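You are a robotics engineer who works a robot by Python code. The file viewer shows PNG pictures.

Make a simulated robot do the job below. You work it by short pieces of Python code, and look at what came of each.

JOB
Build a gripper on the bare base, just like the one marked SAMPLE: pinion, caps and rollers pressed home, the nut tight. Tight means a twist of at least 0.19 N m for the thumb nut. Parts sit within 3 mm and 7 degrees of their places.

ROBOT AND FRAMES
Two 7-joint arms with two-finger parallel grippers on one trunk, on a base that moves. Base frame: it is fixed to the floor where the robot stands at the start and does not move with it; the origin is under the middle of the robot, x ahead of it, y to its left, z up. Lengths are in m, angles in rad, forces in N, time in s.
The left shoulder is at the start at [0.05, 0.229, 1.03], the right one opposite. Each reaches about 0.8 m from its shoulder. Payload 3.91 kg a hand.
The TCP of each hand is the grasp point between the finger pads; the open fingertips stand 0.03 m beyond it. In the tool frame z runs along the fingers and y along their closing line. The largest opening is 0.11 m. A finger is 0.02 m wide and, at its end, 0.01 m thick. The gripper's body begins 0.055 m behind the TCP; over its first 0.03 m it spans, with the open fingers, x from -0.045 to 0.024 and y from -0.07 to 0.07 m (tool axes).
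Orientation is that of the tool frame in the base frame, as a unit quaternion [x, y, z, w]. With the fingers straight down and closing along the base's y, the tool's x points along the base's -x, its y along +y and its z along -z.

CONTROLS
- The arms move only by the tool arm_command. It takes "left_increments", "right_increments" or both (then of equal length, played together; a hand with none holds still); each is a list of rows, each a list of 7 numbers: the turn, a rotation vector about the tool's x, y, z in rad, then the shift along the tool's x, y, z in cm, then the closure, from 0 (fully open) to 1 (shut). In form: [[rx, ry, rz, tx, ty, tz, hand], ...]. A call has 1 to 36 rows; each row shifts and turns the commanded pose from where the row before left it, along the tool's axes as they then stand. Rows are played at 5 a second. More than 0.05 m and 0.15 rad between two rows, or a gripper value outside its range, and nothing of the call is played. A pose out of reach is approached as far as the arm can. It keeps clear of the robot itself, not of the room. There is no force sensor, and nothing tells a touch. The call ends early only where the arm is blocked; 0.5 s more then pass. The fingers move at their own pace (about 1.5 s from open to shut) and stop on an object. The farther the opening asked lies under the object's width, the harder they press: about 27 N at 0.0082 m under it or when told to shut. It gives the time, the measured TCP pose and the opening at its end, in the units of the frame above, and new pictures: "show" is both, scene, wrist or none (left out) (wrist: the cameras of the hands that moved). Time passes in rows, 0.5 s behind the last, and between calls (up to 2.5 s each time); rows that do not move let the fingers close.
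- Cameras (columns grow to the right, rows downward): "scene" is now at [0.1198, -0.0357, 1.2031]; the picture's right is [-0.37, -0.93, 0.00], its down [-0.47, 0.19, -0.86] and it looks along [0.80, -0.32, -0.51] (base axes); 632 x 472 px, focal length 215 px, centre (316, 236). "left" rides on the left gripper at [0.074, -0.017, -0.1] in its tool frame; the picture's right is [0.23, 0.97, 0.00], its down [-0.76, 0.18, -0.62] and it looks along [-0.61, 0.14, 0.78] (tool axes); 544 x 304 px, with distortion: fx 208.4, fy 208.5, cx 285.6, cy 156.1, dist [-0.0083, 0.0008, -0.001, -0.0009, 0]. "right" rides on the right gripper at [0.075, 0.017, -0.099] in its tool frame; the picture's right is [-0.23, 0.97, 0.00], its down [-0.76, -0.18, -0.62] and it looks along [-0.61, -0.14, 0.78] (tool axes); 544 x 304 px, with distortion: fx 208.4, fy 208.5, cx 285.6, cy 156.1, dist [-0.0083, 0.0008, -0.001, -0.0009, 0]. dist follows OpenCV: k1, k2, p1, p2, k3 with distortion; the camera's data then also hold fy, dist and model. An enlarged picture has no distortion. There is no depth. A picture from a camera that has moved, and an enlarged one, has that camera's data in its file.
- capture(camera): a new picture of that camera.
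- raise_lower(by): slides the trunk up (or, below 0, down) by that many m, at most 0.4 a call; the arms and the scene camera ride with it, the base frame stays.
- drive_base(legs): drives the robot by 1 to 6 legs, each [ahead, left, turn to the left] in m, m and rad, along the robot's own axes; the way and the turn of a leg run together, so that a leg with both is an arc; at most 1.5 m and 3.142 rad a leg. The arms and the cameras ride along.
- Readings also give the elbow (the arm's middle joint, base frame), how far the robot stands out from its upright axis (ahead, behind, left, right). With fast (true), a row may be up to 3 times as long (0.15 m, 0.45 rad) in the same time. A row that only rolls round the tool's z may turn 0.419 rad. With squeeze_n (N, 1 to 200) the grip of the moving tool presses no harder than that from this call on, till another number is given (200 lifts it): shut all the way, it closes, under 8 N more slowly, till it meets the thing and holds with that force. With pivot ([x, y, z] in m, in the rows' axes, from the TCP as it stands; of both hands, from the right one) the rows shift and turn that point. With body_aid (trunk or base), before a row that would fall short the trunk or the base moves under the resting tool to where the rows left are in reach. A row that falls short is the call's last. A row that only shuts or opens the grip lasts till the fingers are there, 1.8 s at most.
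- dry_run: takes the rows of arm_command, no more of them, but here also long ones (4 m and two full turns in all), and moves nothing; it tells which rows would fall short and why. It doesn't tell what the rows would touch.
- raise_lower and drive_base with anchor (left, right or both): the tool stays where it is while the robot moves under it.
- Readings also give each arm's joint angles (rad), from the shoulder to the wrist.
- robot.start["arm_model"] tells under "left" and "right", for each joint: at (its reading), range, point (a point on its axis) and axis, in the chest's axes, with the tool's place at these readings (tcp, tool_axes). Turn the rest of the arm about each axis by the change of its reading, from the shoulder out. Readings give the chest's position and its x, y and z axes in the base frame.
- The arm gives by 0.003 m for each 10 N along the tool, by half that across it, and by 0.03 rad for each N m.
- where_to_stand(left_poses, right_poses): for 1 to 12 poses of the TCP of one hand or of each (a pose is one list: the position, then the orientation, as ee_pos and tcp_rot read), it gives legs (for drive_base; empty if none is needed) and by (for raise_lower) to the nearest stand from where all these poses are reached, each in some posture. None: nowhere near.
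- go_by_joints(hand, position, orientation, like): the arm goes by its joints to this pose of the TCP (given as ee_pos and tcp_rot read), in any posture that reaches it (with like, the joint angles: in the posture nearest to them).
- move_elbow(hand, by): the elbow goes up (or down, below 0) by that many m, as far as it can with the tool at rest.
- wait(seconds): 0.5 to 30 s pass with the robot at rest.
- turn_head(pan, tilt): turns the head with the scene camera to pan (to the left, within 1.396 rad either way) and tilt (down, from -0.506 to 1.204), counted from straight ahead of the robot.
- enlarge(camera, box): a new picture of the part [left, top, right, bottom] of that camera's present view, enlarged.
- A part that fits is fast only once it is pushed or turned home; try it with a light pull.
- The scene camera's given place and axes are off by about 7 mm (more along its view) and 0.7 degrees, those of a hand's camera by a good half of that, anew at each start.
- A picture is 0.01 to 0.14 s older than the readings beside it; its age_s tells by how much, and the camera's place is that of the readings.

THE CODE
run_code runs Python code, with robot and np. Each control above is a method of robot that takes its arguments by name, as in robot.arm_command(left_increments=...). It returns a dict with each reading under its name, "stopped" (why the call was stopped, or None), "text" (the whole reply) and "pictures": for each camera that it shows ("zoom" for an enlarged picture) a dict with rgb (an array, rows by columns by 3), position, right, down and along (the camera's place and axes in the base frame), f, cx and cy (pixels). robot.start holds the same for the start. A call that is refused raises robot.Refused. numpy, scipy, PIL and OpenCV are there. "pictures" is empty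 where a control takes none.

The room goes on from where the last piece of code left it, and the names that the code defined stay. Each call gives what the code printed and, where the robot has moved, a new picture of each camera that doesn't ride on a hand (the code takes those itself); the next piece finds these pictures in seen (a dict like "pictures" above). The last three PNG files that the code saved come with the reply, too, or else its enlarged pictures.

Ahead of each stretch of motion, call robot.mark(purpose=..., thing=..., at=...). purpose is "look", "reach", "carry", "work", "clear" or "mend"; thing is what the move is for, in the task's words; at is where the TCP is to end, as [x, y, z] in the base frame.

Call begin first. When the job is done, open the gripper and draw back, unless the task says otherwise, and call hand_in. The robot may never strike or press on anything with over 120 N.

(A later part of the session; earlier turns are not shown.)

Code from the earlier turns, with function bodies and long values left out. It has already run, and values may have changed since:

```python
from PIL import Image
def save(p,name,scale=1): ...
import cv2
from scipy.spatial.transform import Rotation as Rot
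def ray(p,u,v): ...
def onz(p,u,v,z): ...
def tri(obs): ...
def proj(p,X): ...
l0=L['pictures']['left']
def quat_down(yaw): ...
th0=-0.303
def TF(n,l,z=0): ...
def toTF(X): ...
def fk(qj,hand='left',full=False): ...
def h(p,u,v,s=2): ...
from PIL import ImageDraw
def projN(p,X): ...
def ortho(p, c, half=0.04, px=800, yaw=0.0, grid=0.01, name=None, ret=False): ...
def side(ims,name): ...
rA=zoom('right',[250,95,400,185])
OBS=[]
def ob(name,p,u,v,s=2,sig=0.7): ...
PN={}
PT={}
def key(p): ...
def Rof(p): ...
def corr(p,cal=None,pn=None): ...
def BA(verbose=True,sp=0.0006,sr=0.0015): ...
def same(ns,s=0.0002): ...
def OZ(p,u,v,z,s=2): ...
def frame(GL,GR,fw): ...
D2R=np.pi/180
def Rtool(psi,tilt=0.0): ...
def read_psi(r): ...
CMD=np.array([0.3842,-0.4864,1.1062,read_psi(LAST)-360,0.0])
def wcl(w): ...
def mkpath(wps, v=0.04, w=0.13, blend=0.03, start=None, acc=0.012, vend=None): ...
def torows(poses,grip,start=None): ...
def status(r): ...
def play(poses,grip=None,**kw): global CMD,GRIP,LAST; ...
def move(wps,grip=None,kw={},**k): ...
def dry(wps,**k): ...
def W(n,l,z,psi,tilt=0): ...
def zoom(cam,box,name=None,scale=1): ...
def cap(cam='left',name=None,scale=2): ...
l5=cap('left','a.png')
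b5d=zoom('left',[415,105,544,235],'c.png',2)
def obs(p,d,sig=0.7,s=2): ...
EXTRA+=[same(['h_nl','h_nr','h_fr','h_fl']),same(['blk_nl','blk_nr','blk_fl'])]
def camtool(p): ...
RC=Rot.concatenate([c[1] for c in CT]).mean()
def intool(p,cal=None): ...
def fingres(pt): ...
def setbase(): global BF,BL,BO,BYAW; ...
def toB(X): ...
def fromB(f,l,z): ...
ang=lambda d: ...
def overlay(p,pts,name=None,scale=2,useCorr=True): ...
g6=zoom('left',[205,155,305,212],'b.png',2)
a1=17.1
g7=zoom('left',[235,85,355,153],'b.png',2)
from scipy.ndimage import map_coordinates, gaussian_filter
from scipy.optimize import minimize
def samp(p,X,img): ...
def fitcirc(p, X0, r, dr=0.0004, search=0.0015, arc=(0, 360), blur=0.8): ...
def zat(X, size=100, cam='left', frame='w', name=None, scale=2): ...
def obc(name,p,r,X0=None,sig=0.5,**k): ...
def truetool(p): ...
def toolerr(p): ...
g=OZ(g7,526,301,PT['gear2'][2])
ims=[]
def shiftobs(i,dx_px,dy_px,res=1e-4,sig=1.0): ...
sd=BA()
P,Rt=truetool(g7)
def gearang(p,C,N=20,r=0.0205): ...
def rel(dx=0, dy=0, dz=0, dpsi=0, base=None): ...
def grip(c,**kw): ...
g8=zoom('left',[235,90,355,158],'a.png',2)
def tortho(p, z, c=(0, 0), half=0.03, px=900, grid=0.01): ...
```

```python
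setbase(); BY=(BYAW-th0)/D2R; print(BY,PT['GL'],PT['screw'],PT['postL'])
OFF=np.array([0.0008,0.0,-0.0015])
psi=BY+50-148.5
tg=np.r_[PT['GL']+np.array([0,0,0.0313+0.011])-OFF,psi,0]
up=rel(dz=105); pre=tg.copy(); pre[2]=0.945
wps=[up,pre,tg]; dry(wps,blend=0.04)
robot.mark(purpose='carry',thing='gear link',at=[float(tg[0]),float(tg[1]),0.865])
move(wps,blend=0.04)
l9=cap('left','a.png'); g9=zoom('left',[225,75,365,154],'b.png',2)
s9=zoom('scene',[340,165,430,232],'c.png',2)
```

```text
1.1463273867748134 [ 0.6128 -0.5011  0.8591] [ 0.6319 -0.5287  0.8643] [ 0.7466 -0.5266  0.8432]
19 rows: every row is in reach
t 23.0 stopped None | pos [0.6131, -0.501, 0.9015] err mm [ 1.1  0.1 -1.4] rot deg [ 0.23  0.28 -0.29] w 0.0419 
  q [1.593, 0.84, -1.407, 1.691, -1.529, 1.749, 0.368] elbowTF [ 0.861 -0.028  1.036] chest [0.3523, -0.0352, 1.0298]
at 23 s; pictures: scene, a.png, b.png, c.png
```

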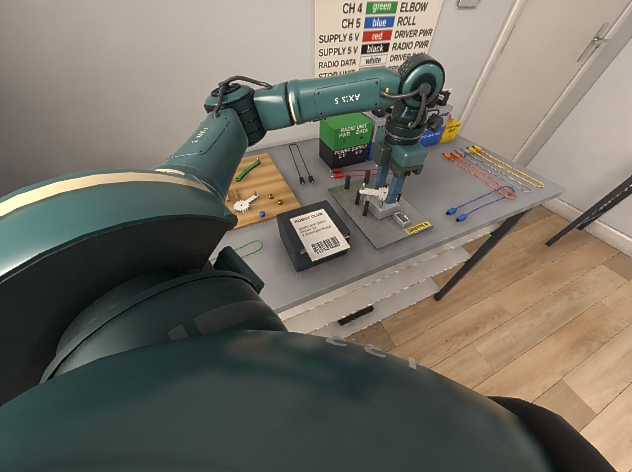

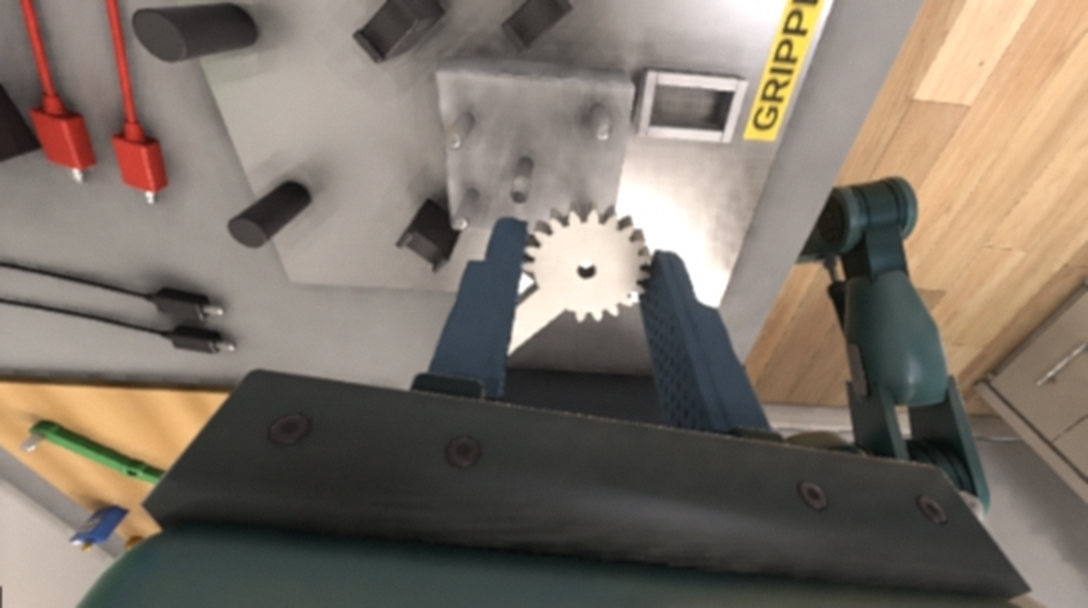

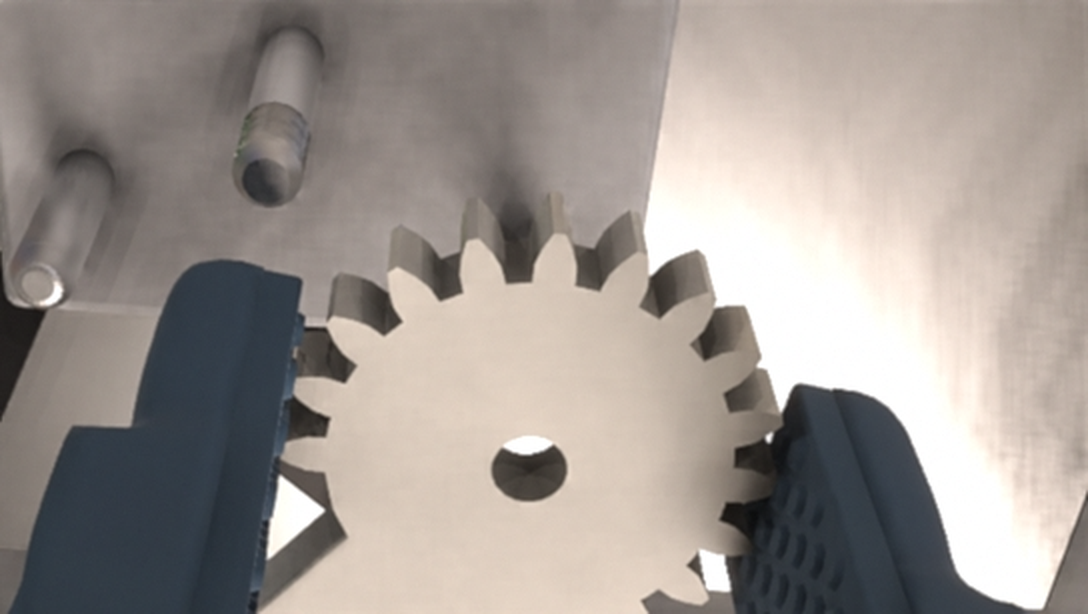

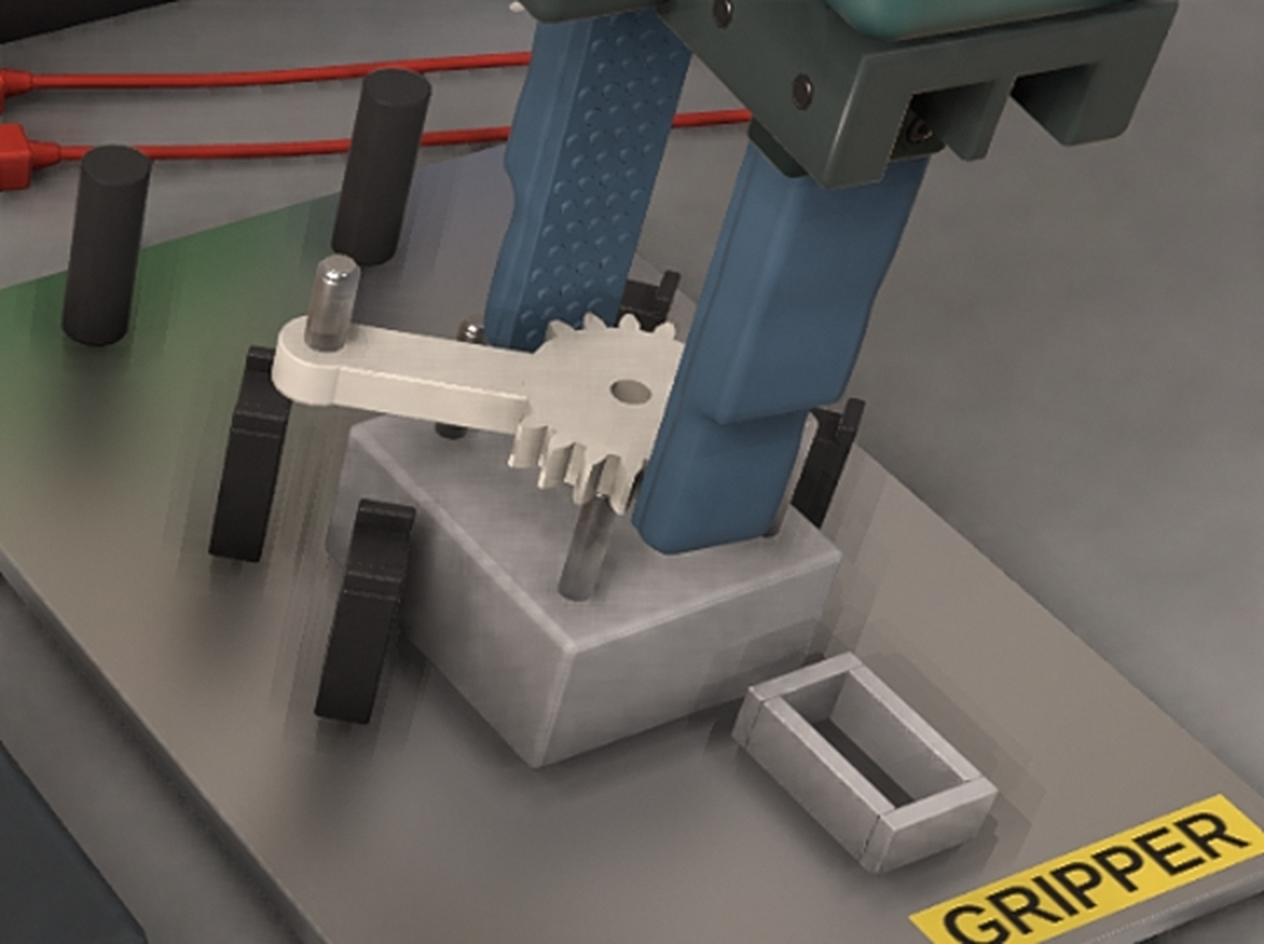

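```python
h9a=zoom('left',[215,50,315,120]); h9b=zoom('left',[285,28,385,85]); h9c=zoom('left',[55,0,145,50]); h9d=zoom('left',[95,85,185,135])
overlay(h9a,PT,'a.png'); overlay(h9b,PT,'b.png'); side([overlay(h9c,PT,scale=1),overlay(h9d,PT,scale=1)],'c.png')
print(fitcirc(intool(g9),[0,0,0.0233],0.0033))
```

```text
(array([-0.0003, -0.    ,  0.0233]), np.float64(0.0032536435836806325), np.float64(9.635975862904157))
at 23 s; pictures: a.png, b.png, c.png
```

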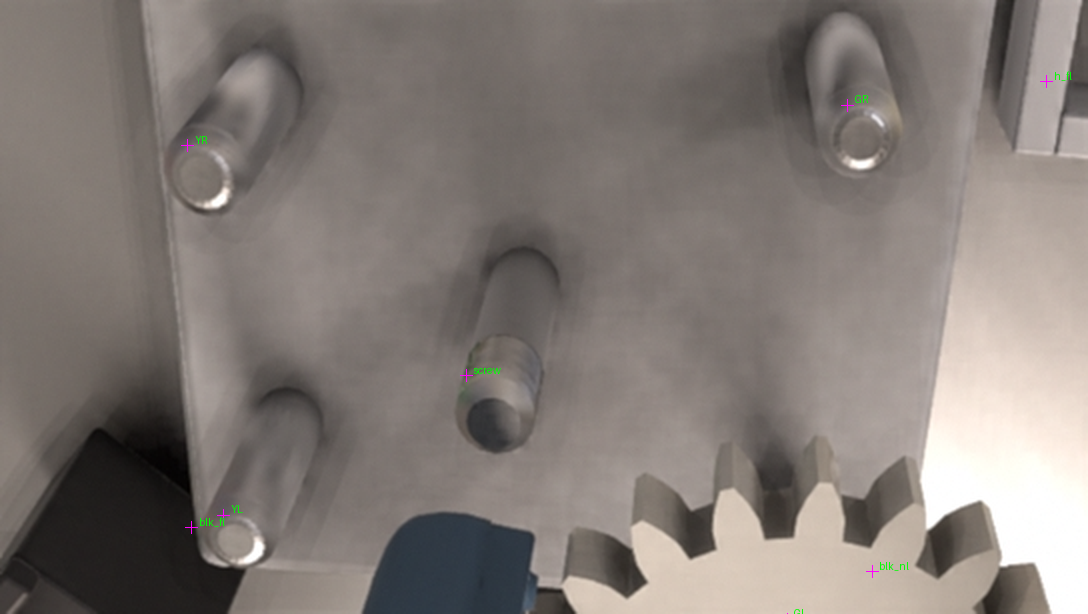

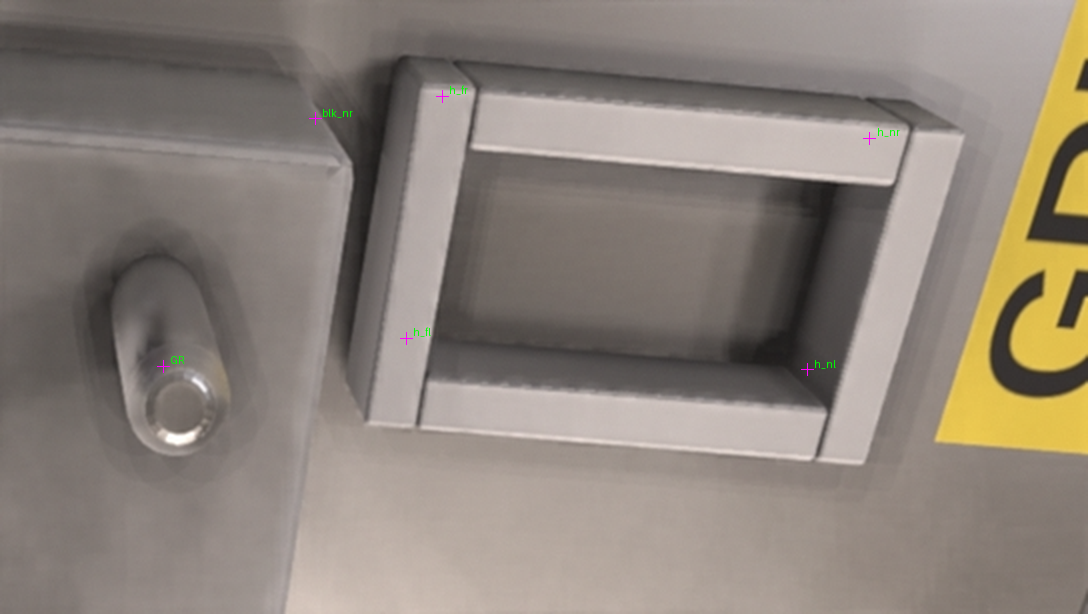

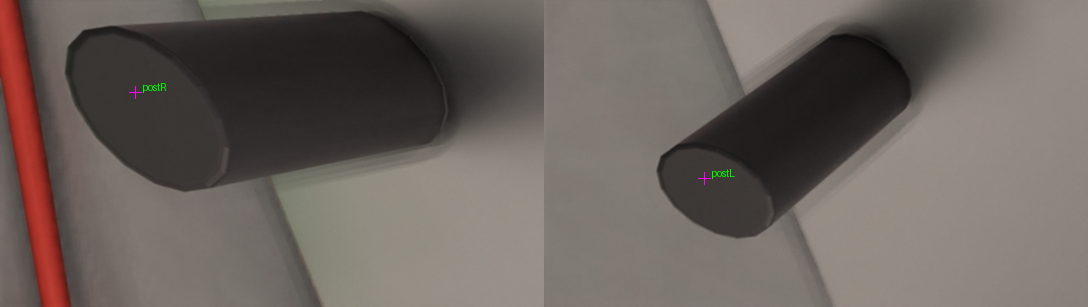

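```python
obs(h9a,dict(YR=(203,177),GR=(861,140),YL=(238,540),screw=(493,424)),0.6)
obs(h9b,dict(GR=(182,407),h_fr=(471,149),h_nr=(892,185),h_nl=(826,409),h_fl=(428,379)),0.8)
obs(h9c,dict(postR=(147,108)),1.0,s=1); obs(h9d,dict(postL=(715-544,190)),1.0,s=1)
obs(s9,dict(postL=(116,166),postR=(397,87),h_nl=(895,808),h_nr=(966,780),h_fr=(845,672),h_fl=(777,698)))
sd=BA(); setbase()
for p in (l5,g6,g7,g9): e=toolerr(p); print(np.round(e[0]*1000,2),np.round(e[1]/D2R,2),PN[key(p)]*1000)
for n in ('GL','GR','YL','YR','screw','postL','postR','h_nl','h_nr','h_fr','h_fl'): print(n,np.round(toB(PT[n]),2))
P,Rt=truetool(g9); print('GL in tool',Rt.inv().apply(PT['GL']-P)*1000,(BYAW-th0)/D2R)
print(tri([h(corr(g9),529,468),h(corr(s9),630,391)])[0]-PT['GL'])
```

```text
rms 0.6526457597287304
scene [-1.8207 -7.0134 -8.565  -2.7003  4.7287  1.5015] sd [0.8713 0.9223 0.7792 1.352  1.3967 1.0932]
left [-5.9335 -2.6331  4.2366  2.793   4.7832  0.7223] sd [0.1964 0.2506 0.6271 1.5159 1.1868 1.1222]
right [-0.0884  4.2601  4.9045 -1.3444  6.7906 -3.3591] sd [1.3441 1.5782 0.9571 3.5596 2.9579 2.1977]
  big h_fr left 160 228 [ 1.7011 -2.7415]
[ 0.71  0.37 -1.27] [ 0.28  0.   -0.25] [-0.2808  1.0579  0.5641  2.5725 -0.9591 -0.8784]
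[ 0.59  0.89 -1.15] [0.06 0.28 0.08] [ 0.0809  0.2656 -0.015  -0.3391 -0.1534  0.4112]
[ 0.88  1.17 -1.35] [-0.24  0.18  0.05] [-0.0662 -0.2953 -0.4606 -1.1556  1.0607  0.0288]
[ 1.52 -0.42 -2.1 ] [ 0.26  0.29 -0.34] [ 0.0506 -0.6101 -0.4851 -0.3882 -1.114   0.6185]
GL [ -0.02  20.3  860.54]
GR [  0.02 -20.3  860.57]
YL [ 46.1   14.01 860.56]
YR [ 46.19 -14.08 860.43]
screw [ 25.19  -0.04 866.7 ]
postL [135.64  33.11 844.16]
postR [135.72 -33.18 844.1 ]
h_nl [-53.06 -12.77 817.76]
h_nr [-53.   -28.11 817.88]
h_fr [-22.38 -27.98 817.88]
h_fl [-22.48 -12.51 817.74]
GL in tool [-0.6999  1.6079 40.2452] 0.9572285648468782
[ 0.0013 -0.0015  0.0174]
at 23 s; pictures: none, as the robot has not moved
```

```python
def holeW(p,xt): P,Rt=truetool(p); return P+Rt.apply(np.array(xt)/1000)
hb=holeW(g9,[-0.3,0,31.3]); d=PT['GL']-hb; print(d*1000)
t=CMD.copy(); t[:3]+=d+np.array([0,0,0.0015]); t[3]+=0.15
move([t],v=0.004,acc=0.003)
def basezooms():
    return zoom('left',[215,45,315,120]),zoom('left',[290,25,390,82])
h10a,h10b=basezooms(); g10=zoom('left',[245,100,345,157])
overlay(h10a,PT,'a.png'); overlay(h10b,PT,'b.png'); save(g10,'c.png',2)
```

```text
[-1.3322  1.0841 -8.9337]
t 23.8 stopped None | pos [0.6124, -0.4995, 0.895] err mm [ 1.7  0.5 -0.4] rot deg [0.13 0.22 0.07] w 0.0419 
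  q [1.581, 0.841, -1.41, 1.703, -1.538, 1.735, 0.386] elbowTF [ 0.861 -0.028  1.036] chest [0.3522, -0.0352, 1.0298]
at 24 s; pictures: scene, a.png, b.png, c.png
```

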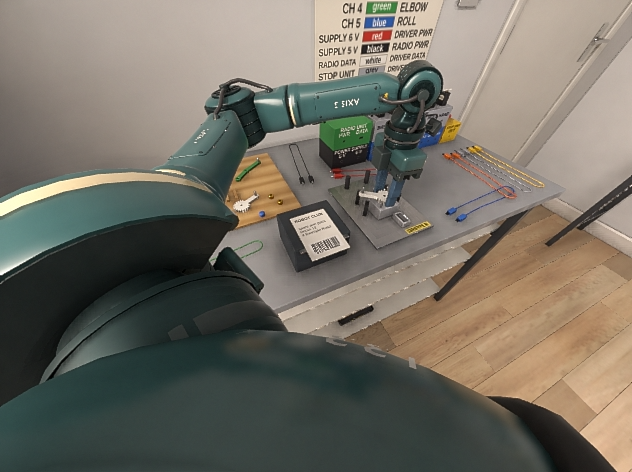

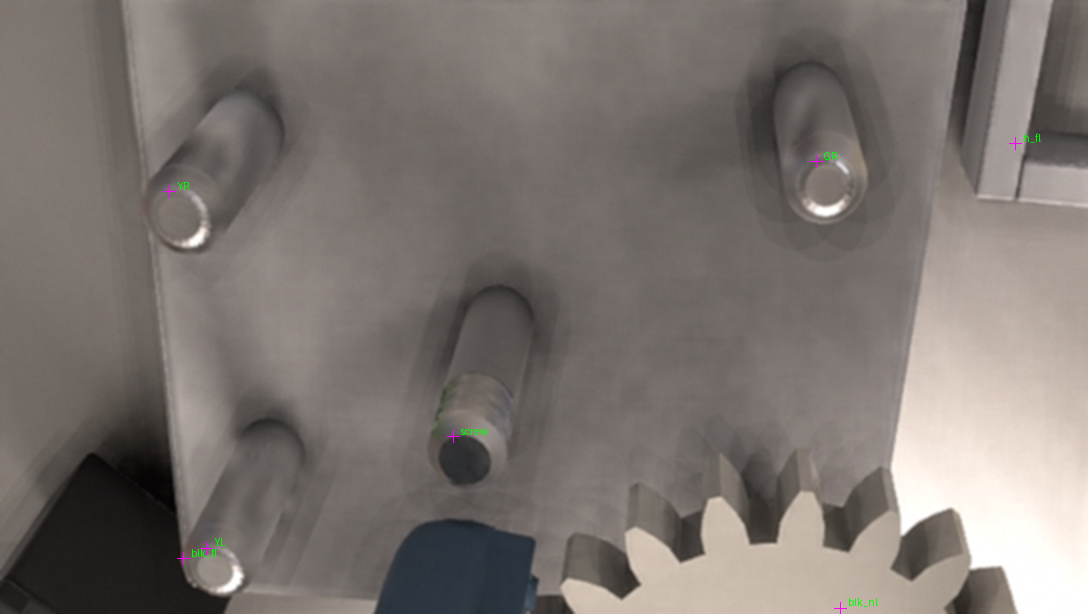

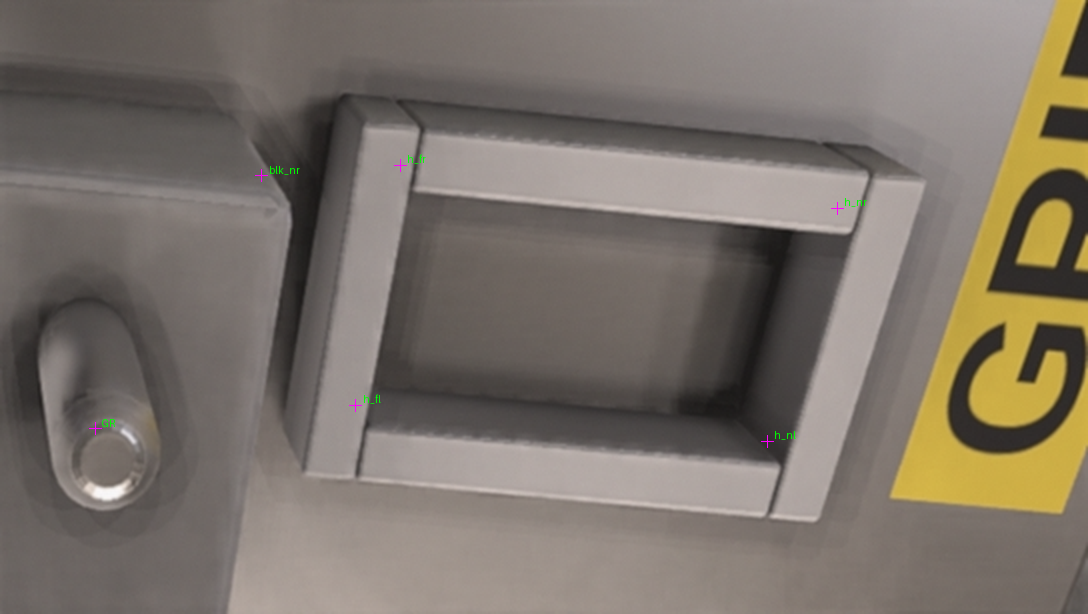

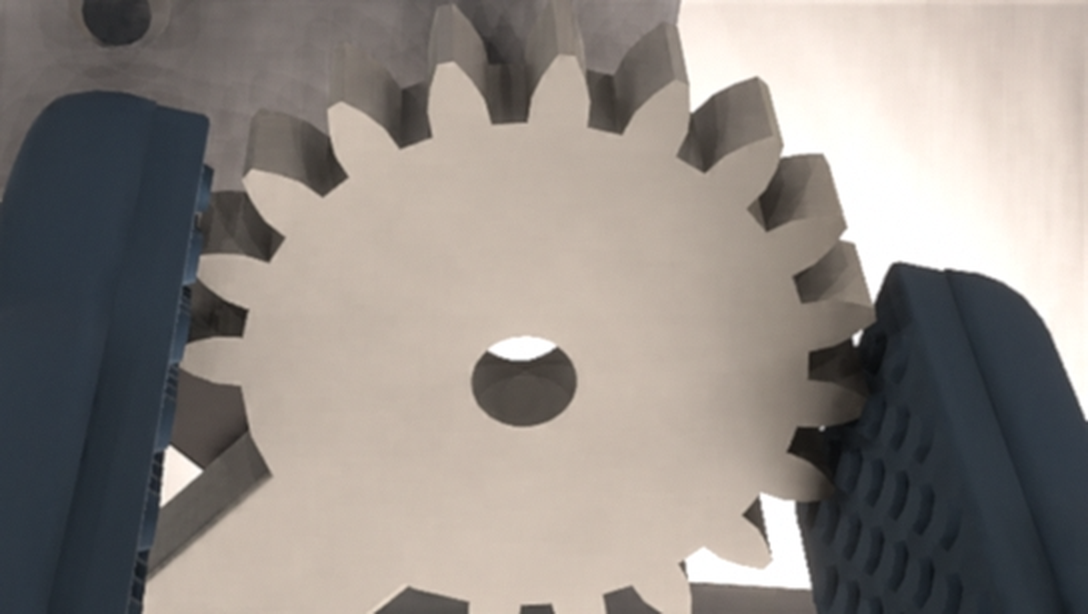

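```python
obs(h10a,dict(YR=(178,215),GR=(826,184),YL=(217,569),screw=(463,460)),0.6)
obs(h10b,dict(GR=(106,460),h_fr=(412,191),h_nr=(851,233),h_nl=(779,465),h_fl=(366,426)),0.8)
sd=BA(); setbase()
for p in (l5,g6,g7,g9,g10): e=toolerr(p); print(np.round(e[0]*1000,2),np.round(e[1]/D2R,2),PN[key(p)]*1000)
P,Rt=truetool(g10); print('GL in tool',Rt.inv().apply(PT['GL']-P)*1000,(BYAW-th0)/D2R)
print((PT['GL']-holeW(g10,[-0.3,0,31.3]))*1000, (PT['GL']-holeW(g9,[-0.3,0,31.3]))*1000)
for p in (l0,l5,g6,g7,g8,g9,g10): t_,R_=camtool(p); print(np.round(t_*1000,2),np.round((RC.inv()*R_).as_rotvec()*1000,2))
```

```text
rms 0.6524701604726136
scene [-1.9991 -7.1689 -8.63   -2.5971  5.0705  1.5691] sd [0.8734 0.9208 0.7628 1.3517 1.374  1.0693]
left [-5.8427 -2.6802  4.0285  2.3447  4.1806  0.7372] sd [0.193  0.2504 0.6286 1.5031 1.1528 1.0992]
right [ 0.0072  4.2814  4.6003 -1.4546  6.6918 -3.0489] sd [1.3421 1.5778 0.9426 3.5624 2.9444 2.1666]
  big h_fr left 160 228 [ 1.7756 -2.8019]
  big cap3 left 517 247 [-0.0532  2.5356]
[ 0.69  0.63 -1.11] [ 0.29 -0.   -0.25] [-0.2988  1.2894  0.7399  2.8447 -1.0127 -0.9262]
[ 0.57  0.96 -1.05] [0.06 0.27 0.09] [ 0.0647  0.3144  0.0887 -0.2437 -0.1652  0.5446]
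[ 0.81  1.21 -1.18] [-0.23  0.18  0.05] [-0.1207 -0.2676 -0.2962 -1.0407  1.1492  0.1094]
[ 1.37  0.13 -1.75] [ 0.29  0.33 -0.32] [-0.0031 -0.1102 -0.1632  0.084  -0.4573  0.938 ]
[ 0.99  0.45 -1.48] [0.26 0.36 0.11] [ 0.0991 -0.7245 -0.7832 -0.6015 -0.9669 -0.7249]
GL in tool [-0.0246 -0.5455 32.8395] 0.9513040554910914
[ 0.3729 -0.4695 -1.544 ] [-1.3619  0.9184 -8.7025]
[ 73.5  -16.2  -99.83] [-0.29 -0.24 -2.25]
[ 73.63 -16.41 -98.35] [0.29 0.24 2.25]
[ 73.45 -17.27 -98.5 ] [0.32 0.39 0.46]
[  73.29  -16.31 -100.06] [-1.06  2.37  2.75]
[ 73.55 -15.1  -99.83] [-1.84  3.97  5.04]
[ 73.83 -17.02 -99.22] [-0.7   0.15  2.08]
[ 73.85 -16.09 -99.11] [-2.17  3.95  1.31]
at 24 s; pictures: none, as the robot has not moved
```

```python
t=CMD.copy(); t[:3]+=np.array([0.0003,-0.0004,-0.001]); t2=t.copy(); t2[2]=CMD[2]-0.0258
ps=mkpath([t],v=0.002,acc=0.002)+mkpath([t2],v=0.005,acc=0.002,start=t,vend=0.0025)
play(ps)
h11a,h11b=basezooms(); g11=zoom('left',[245,100,345,157])
overlay(h11a,PT,'a.png'); save(g11,'b.png',2); s11=zoom('scene',[340,165,430,232],'c.png',2)
```

```text
t 25.7 stopped None | pos [0.6106, -0.501, 0.8678] err mm [-0.4 -0.6 -1.8] rot deg [0.13 0.22 0.07] w 0.0419 
  q [1.534, 0.846, -1.429, 1.712, -1.574, 1.688, 0.382] elbowTF [ 0.861 -0.027  1.023] chest [0.3522, -0.0352, 1.0298]
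at 26 s; pictures: scene, a.png, b.png, c.png
```

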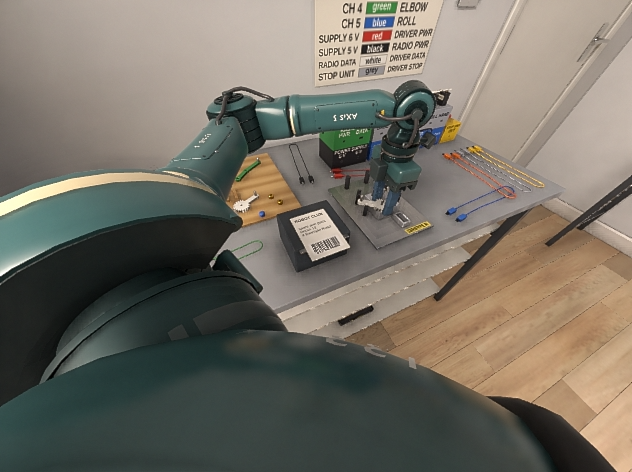

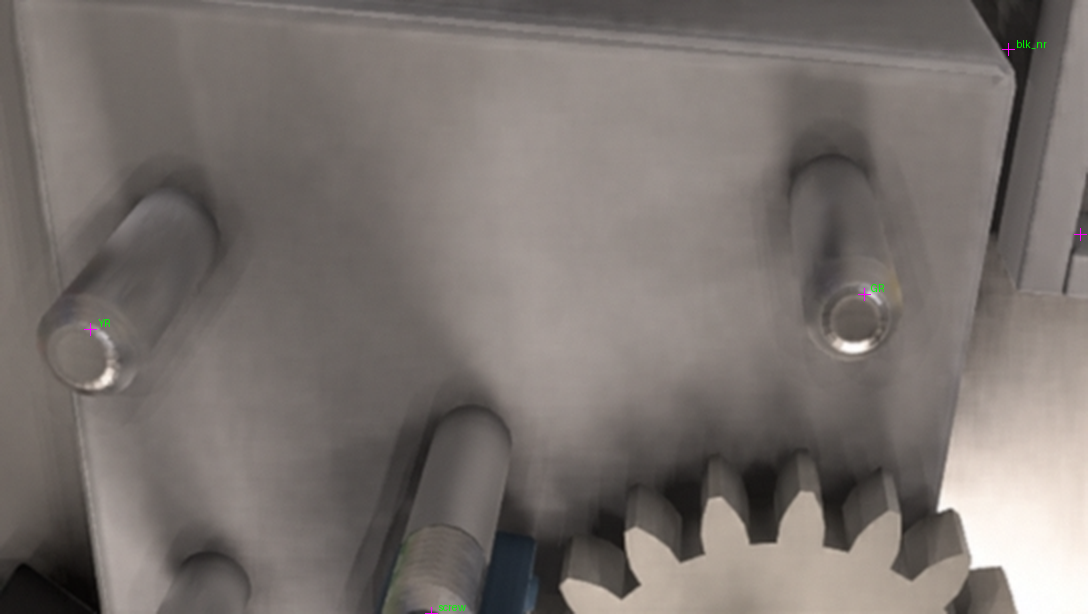

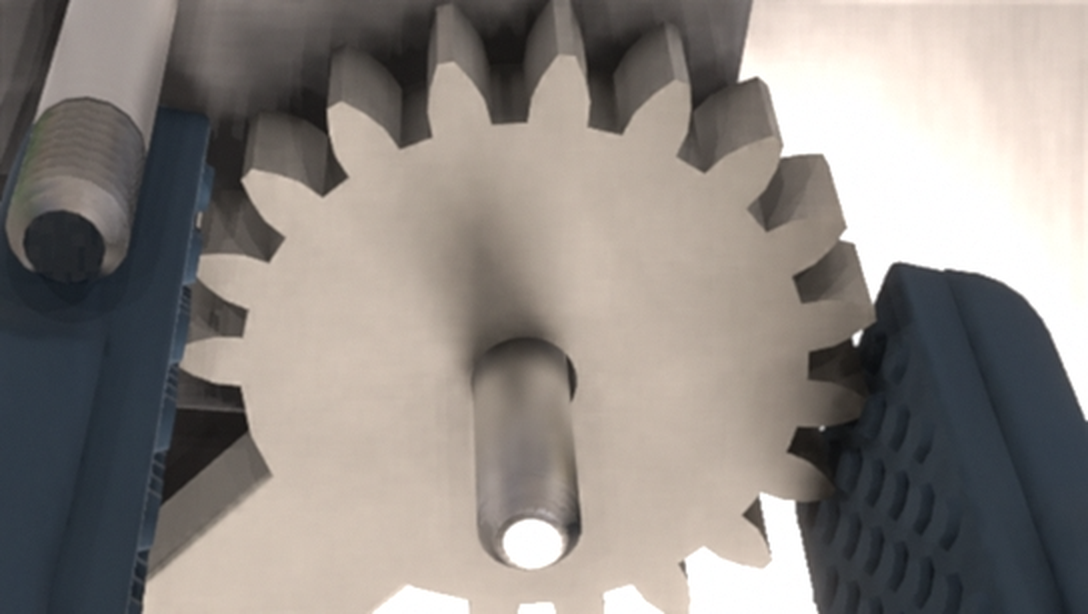

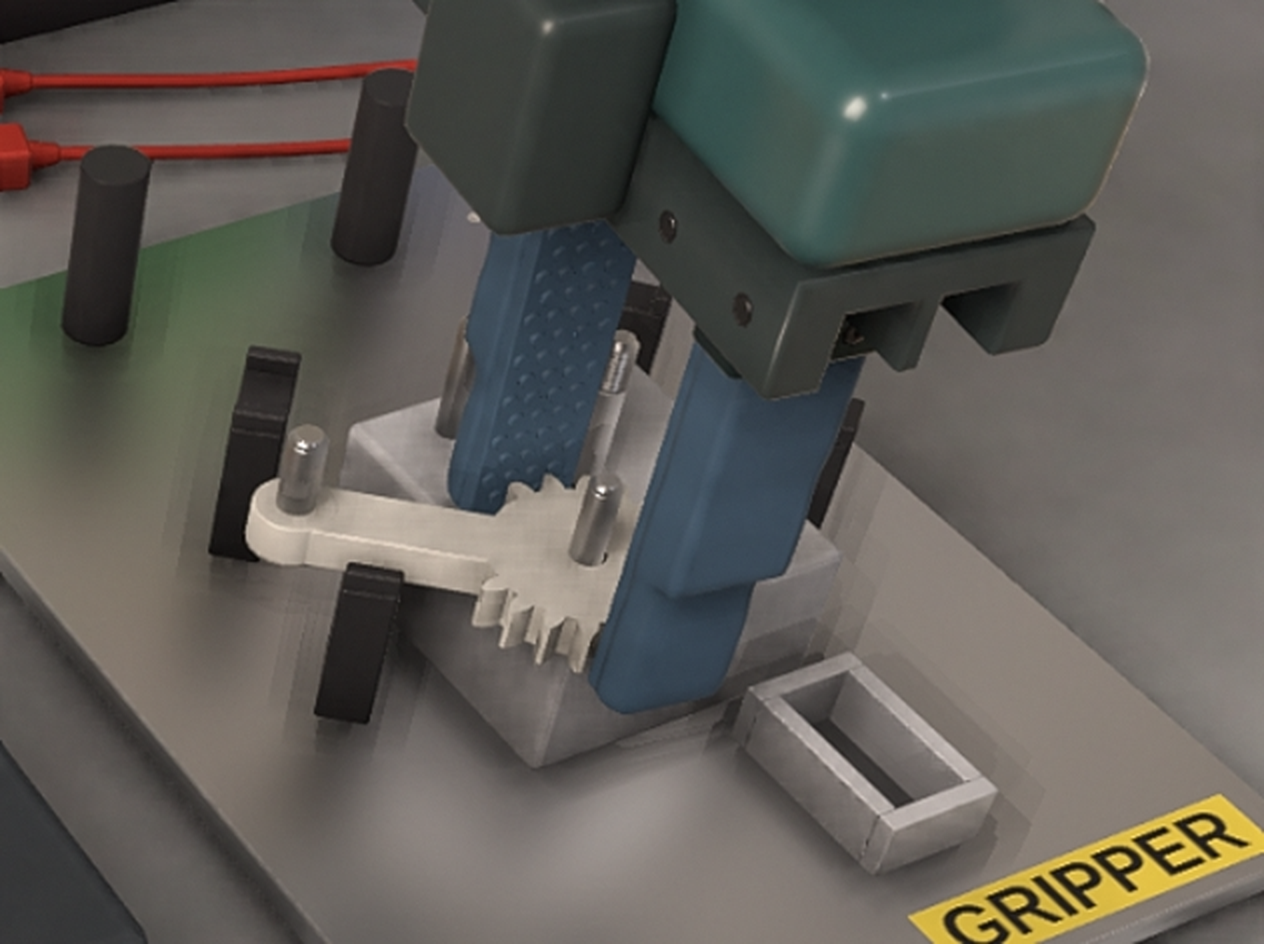

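```python
obs(h11a,dict(YR=(82,353),GR=(854,319)),0.6); obs(g11,dict(GL=(532,544),screw=(63,247)),0.6)
obs(s11,dict(GL=(604,481),screw=(624,338),postL=(116,166),h_nl=(895,808),h_nr=(966,780)))
sd=BA(); setbase()
for p in (g9,g10,g11): e=toolerr(p); print(np.round(e[0]*1000,2),np.round(e[1]/D2R,2),PN[key(p)]*1000)
print('gear bottom',toB(holeW(g11,[-0.3,0,31.3])),'post',toB(PT['postL']),'GL',toB(PT['GL']))
c=PT['gear2']; a2=ang(PT['gear2pin']-c); print(a2)
side([ortho(corr(b5d),c,0.06,700,(a2+49.5)*D2R+th0),ortho(corr(rA),c,0.06,700,(a2+49.5)*D2R+th0)],'a.png')
```

```text
rms 0.6513297665779431
scene [-1.9374 -7.2429 -8.5073 -2.4394  4.6664  1.5409] sd [0.8599 0.9071 0.7498 1.3411 1.3495 1.0475]
left [-5.8314 -2.7071  4.0233  2.1702  4.1763  0.6201] sd [0.1913 0.2494 0.6306 1.4897 1.1421 1.0779]
right [ 0.103   4.3005  4.5919 -1.636   6.7973 -3.1069] sd [1.3421 1.5782 0.9348 3.5668 2.9447 2.1568]
  big h_fr left 160 228 [ 1.7732 -2.7716]
  big cap3 left 517 247 [-0.0526  2.5537]
[ 1.52  0.42 -1.58] [ 0.3   0.33 -0.32] [ 0.148   0.1631 -0.003   0.2672 -0.4509  1.0284]
[ 1.13  0.74 -1.29] [0.27 0.36 0.11] [ 0.2407 -0.4501 -0.6067 -0.4359 -1.0261 -0.6639]
[ 0.95  0.64 -1.26] [0.3  0.3  0.08] [-0.5858 -0.6922 -0.628  -0.523   0.463  -0.2717]
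gear bottom [ -0.1935  20.1665 837.0869] post [135.3986  32.9949 845.0884] GL [ -0.1125  20.341  861.5582]
-59.82293936064107
at 26 s; pictures: a.png
```

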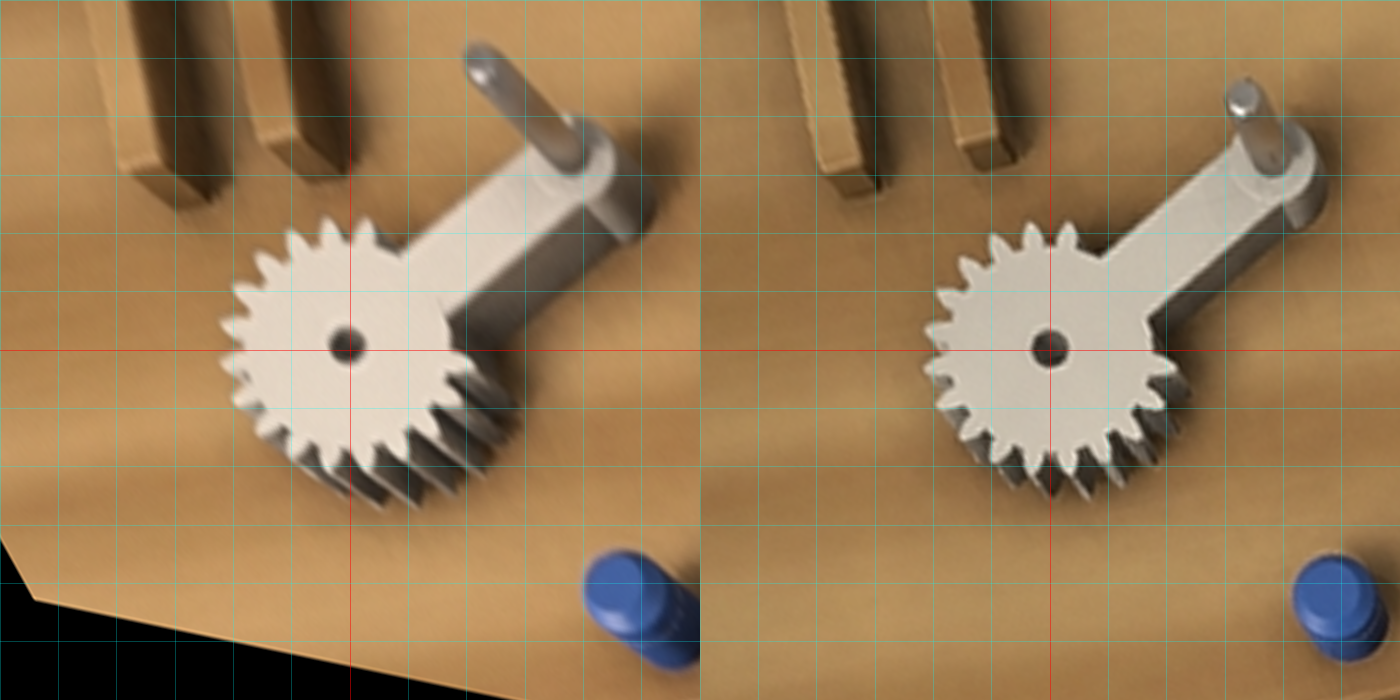

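```python
robot.mark(purpose='clear',thing='gear link',at=[float(CMD[0]),float(CMD[1]),0.94])
grip(wcl(0.049))
OFF=np.array([0.0008,0.0008,-0.0012])
psi=a2+49.5-90
tg=np.r_[PT['gear2']+np.array([0,0,0.03+0.016])-OFF,psi,0]; tg=rel(2.5,base=tg)
u1=rel(dz=42)
ps=mkpath([u1],v=0.02,acc=0.005,vend=0.02)
pre=tg.copy(); pre[2]=0.925; up=rel(dz=62)
robot.mark(purpose='reach',thing='second gear link',at=[float(tg[0]),float(tg[1]),0.838])
wps=[up,pre,tg]
ps=mkpath(wps,blend=0.025,acc=0.008); print([np.round(toB(p[:3]),0) for p in ps[:6]])
play(ps)
l12=cap('left','a.png'); g12=zoom('left',[235,80,355,148],'b.png',2); s12=zoom('scene',[340,165,430,232],'c.png',2)
```

```text
t 26.3 stopped None | pos [0.6106, -0.501, 0.8677] err mm [-0.4 -0.6 -1.9] rot deg [0.13 0.22 0.07] w 0.0494 
  q [1.534, 0.846, -1.429, 1.712, -1.574, 1.688, 0.382] elbowTF [ 0.861 -0.027  1.023] chest [0.3522, -0.0352, 1.0298]
[array([ -1.,  19., 877.]), array([ -1.,  19., 892.]), array([ -0.,  20., 915.]), array([ 12.,  41., 930.]), array([ 31.,  73., 930.]), array([ 50., 106., 930.])]
t 30.0 stopped None | pos [0.8653, -0.2592, 0.8613] err mm [-0.6  0.2 -1.6] rot deg [ 0.06 -0.1   0.1 ] w 0.0494 
  q [1.573, 1.957, -1.494, 2.101, -1.534, 1.641, -0.389] elbowTF [0.818 0.298 1.031] chest [0.3522, -0.0352, 1.0291]
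at 30 s; pictures: scene, a.png, b.png, c.png
```

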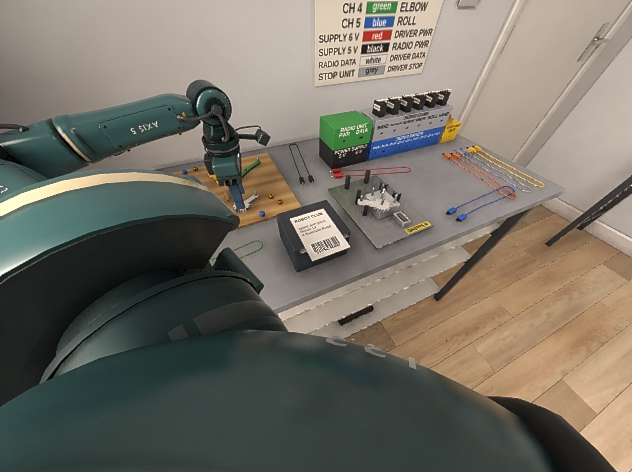

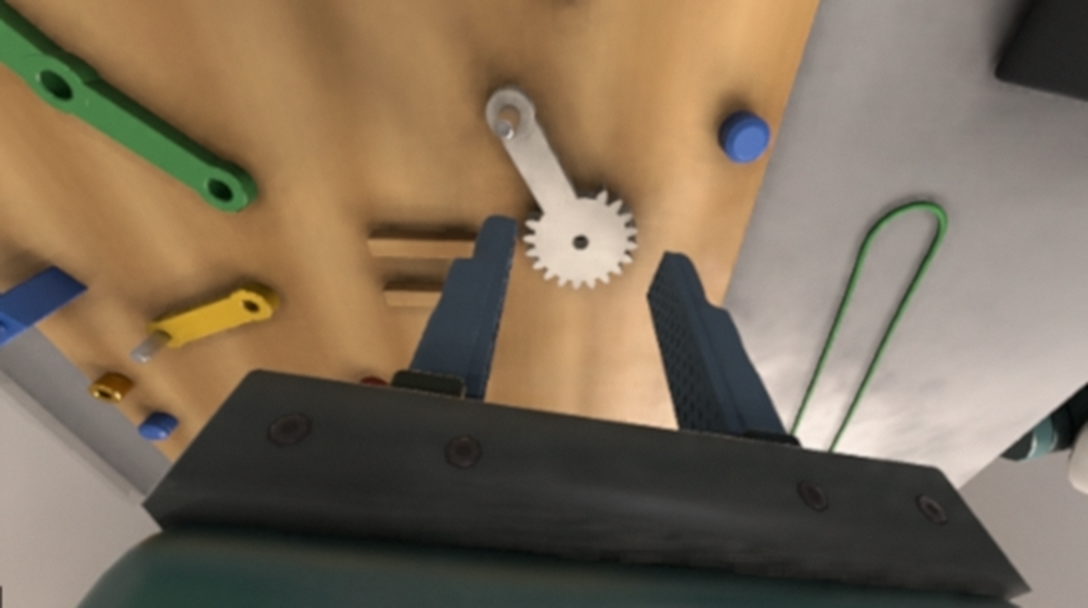

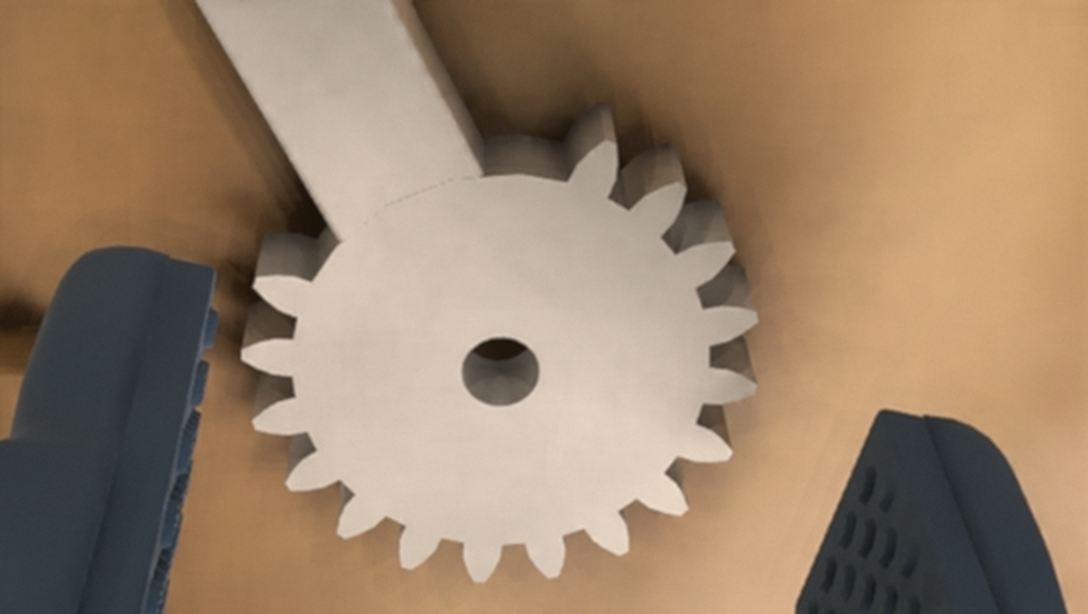

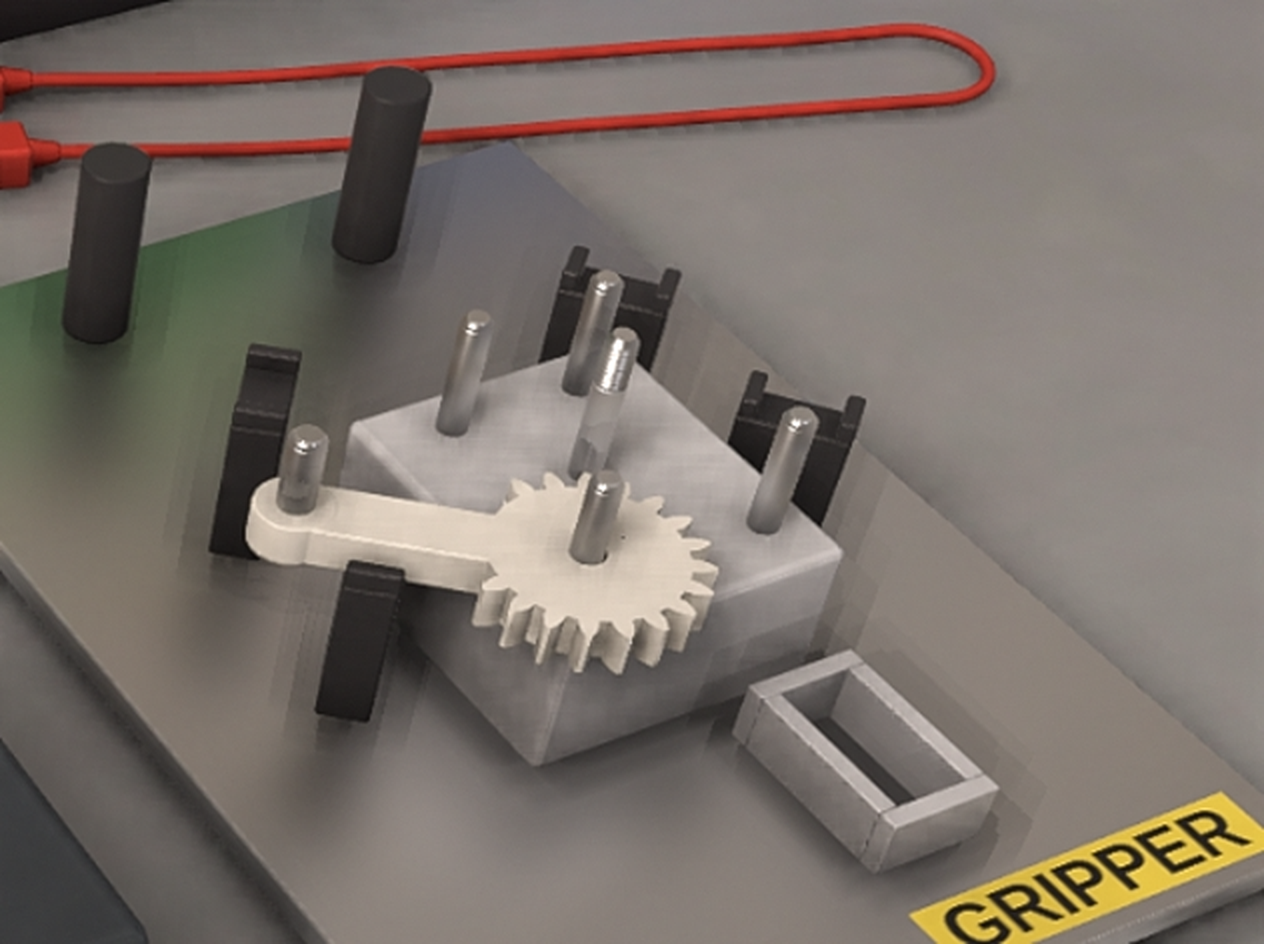

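```python
RAD=dict(gear2=0.0033,yel1=0.0033,yel2=0.0033,grnend=0.0041,grnmid=0.0041,redend=0.0041,redmid=0.0041,sp1=0.0033,sp2=0.0033,sp3=0.0033,sp4=0.0033,roller1=0.0072,roller2=0.0072,cap1=0.005,cap2=0.005,cap3=0.005,cap4=0.005)
def auto(names,sig=1.0,search=0.002,name='a.png',add=True):
    ims=[]
    for n in names:
        p=zat(PT[n]); pc=corr(p); X,rr,s=fitcirc(pc,PT[n],RAD[n],dr=0,search=search)
        if add: OBS.append((n,p,*projN(pc,X),sig))
        print(n,'score %.1f'%s,'d',np.round((X-PT[n])*1000,2))
        im=ortho(pc,X,0.012,240,0,grid=0); ImageDraw.Draw(im).ellipse([120-rr*1e4,120-rr*1e4,120+rr*1e4,120+rr*1e4],outline=(0,255,0)); ims.append(im)
    side(ims,name)
auto(['gear2','grnend','grnmid','yel2','sp2','cap4'])
sd=BA()
P,Rt=truetool(g12); xt=Rt.inv().apply(PT['gear2']-P)*1000; print(xt,toolerr(g12),PT['gear2'])
print(fitcirc(intool(g12),xt/1000,0.0033))
side([tortho(g12,xt[2],xt[:2],0.03,800),tortho(l12,xt[2],(0,0),0.06,800)],'b.png')
```

```text
gear2 score 9.8 d [0.31 0.68 0.  ]
grnend score 7.0 d [1.16 0.18 0.  ]
grnmid score 7.4 d [0.81 0.31 0.  ]
yel2 score 7.5 d [1.37 0.52 0.  ]
sp2 score 7.5 d [2.1  1.19 0.  ]
cap4 score 3.5 d [0.71 0.11 0.  ]
rms 0.6488789802386066
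scene [-2.0025 -7.4373 -8.5003 -2.6794  4.7279  1.5784] sd [0.8492 0.8864 0.7395 1.2879 1.3381 1.038 ]
left [-5.8477 -2.624   4.0636  2.7892  4.2689  0.9109] sd [0.1846 0.2322 0.614  1.3349 1.0994 1.0199]
right [ 0.1038  4.4657  4.5996 -1.4169  6.8455 -2.9815] sd [1.3357 1.5784 0.9228 3.5583 2.9384 2.1424]
  big cap1 left 263 289 [-0.7796  2.5318]
  big h_fr left 160 228 [ 1.7284 -2.7723]
[-2.224  -1.1408 45.757 ] (array([-0.0001,  0.0015, -0.0013]), array([0.0031, 0.0002, 0.0019])) [ 0.8678 -0.2563  0.8158]
(array([-0.0022, -0.0011,  0.0458]), np.float64(0.003223295077001257), np.float64(10.451989534222196))
at 30 s; pictures: a.png, b.png
```

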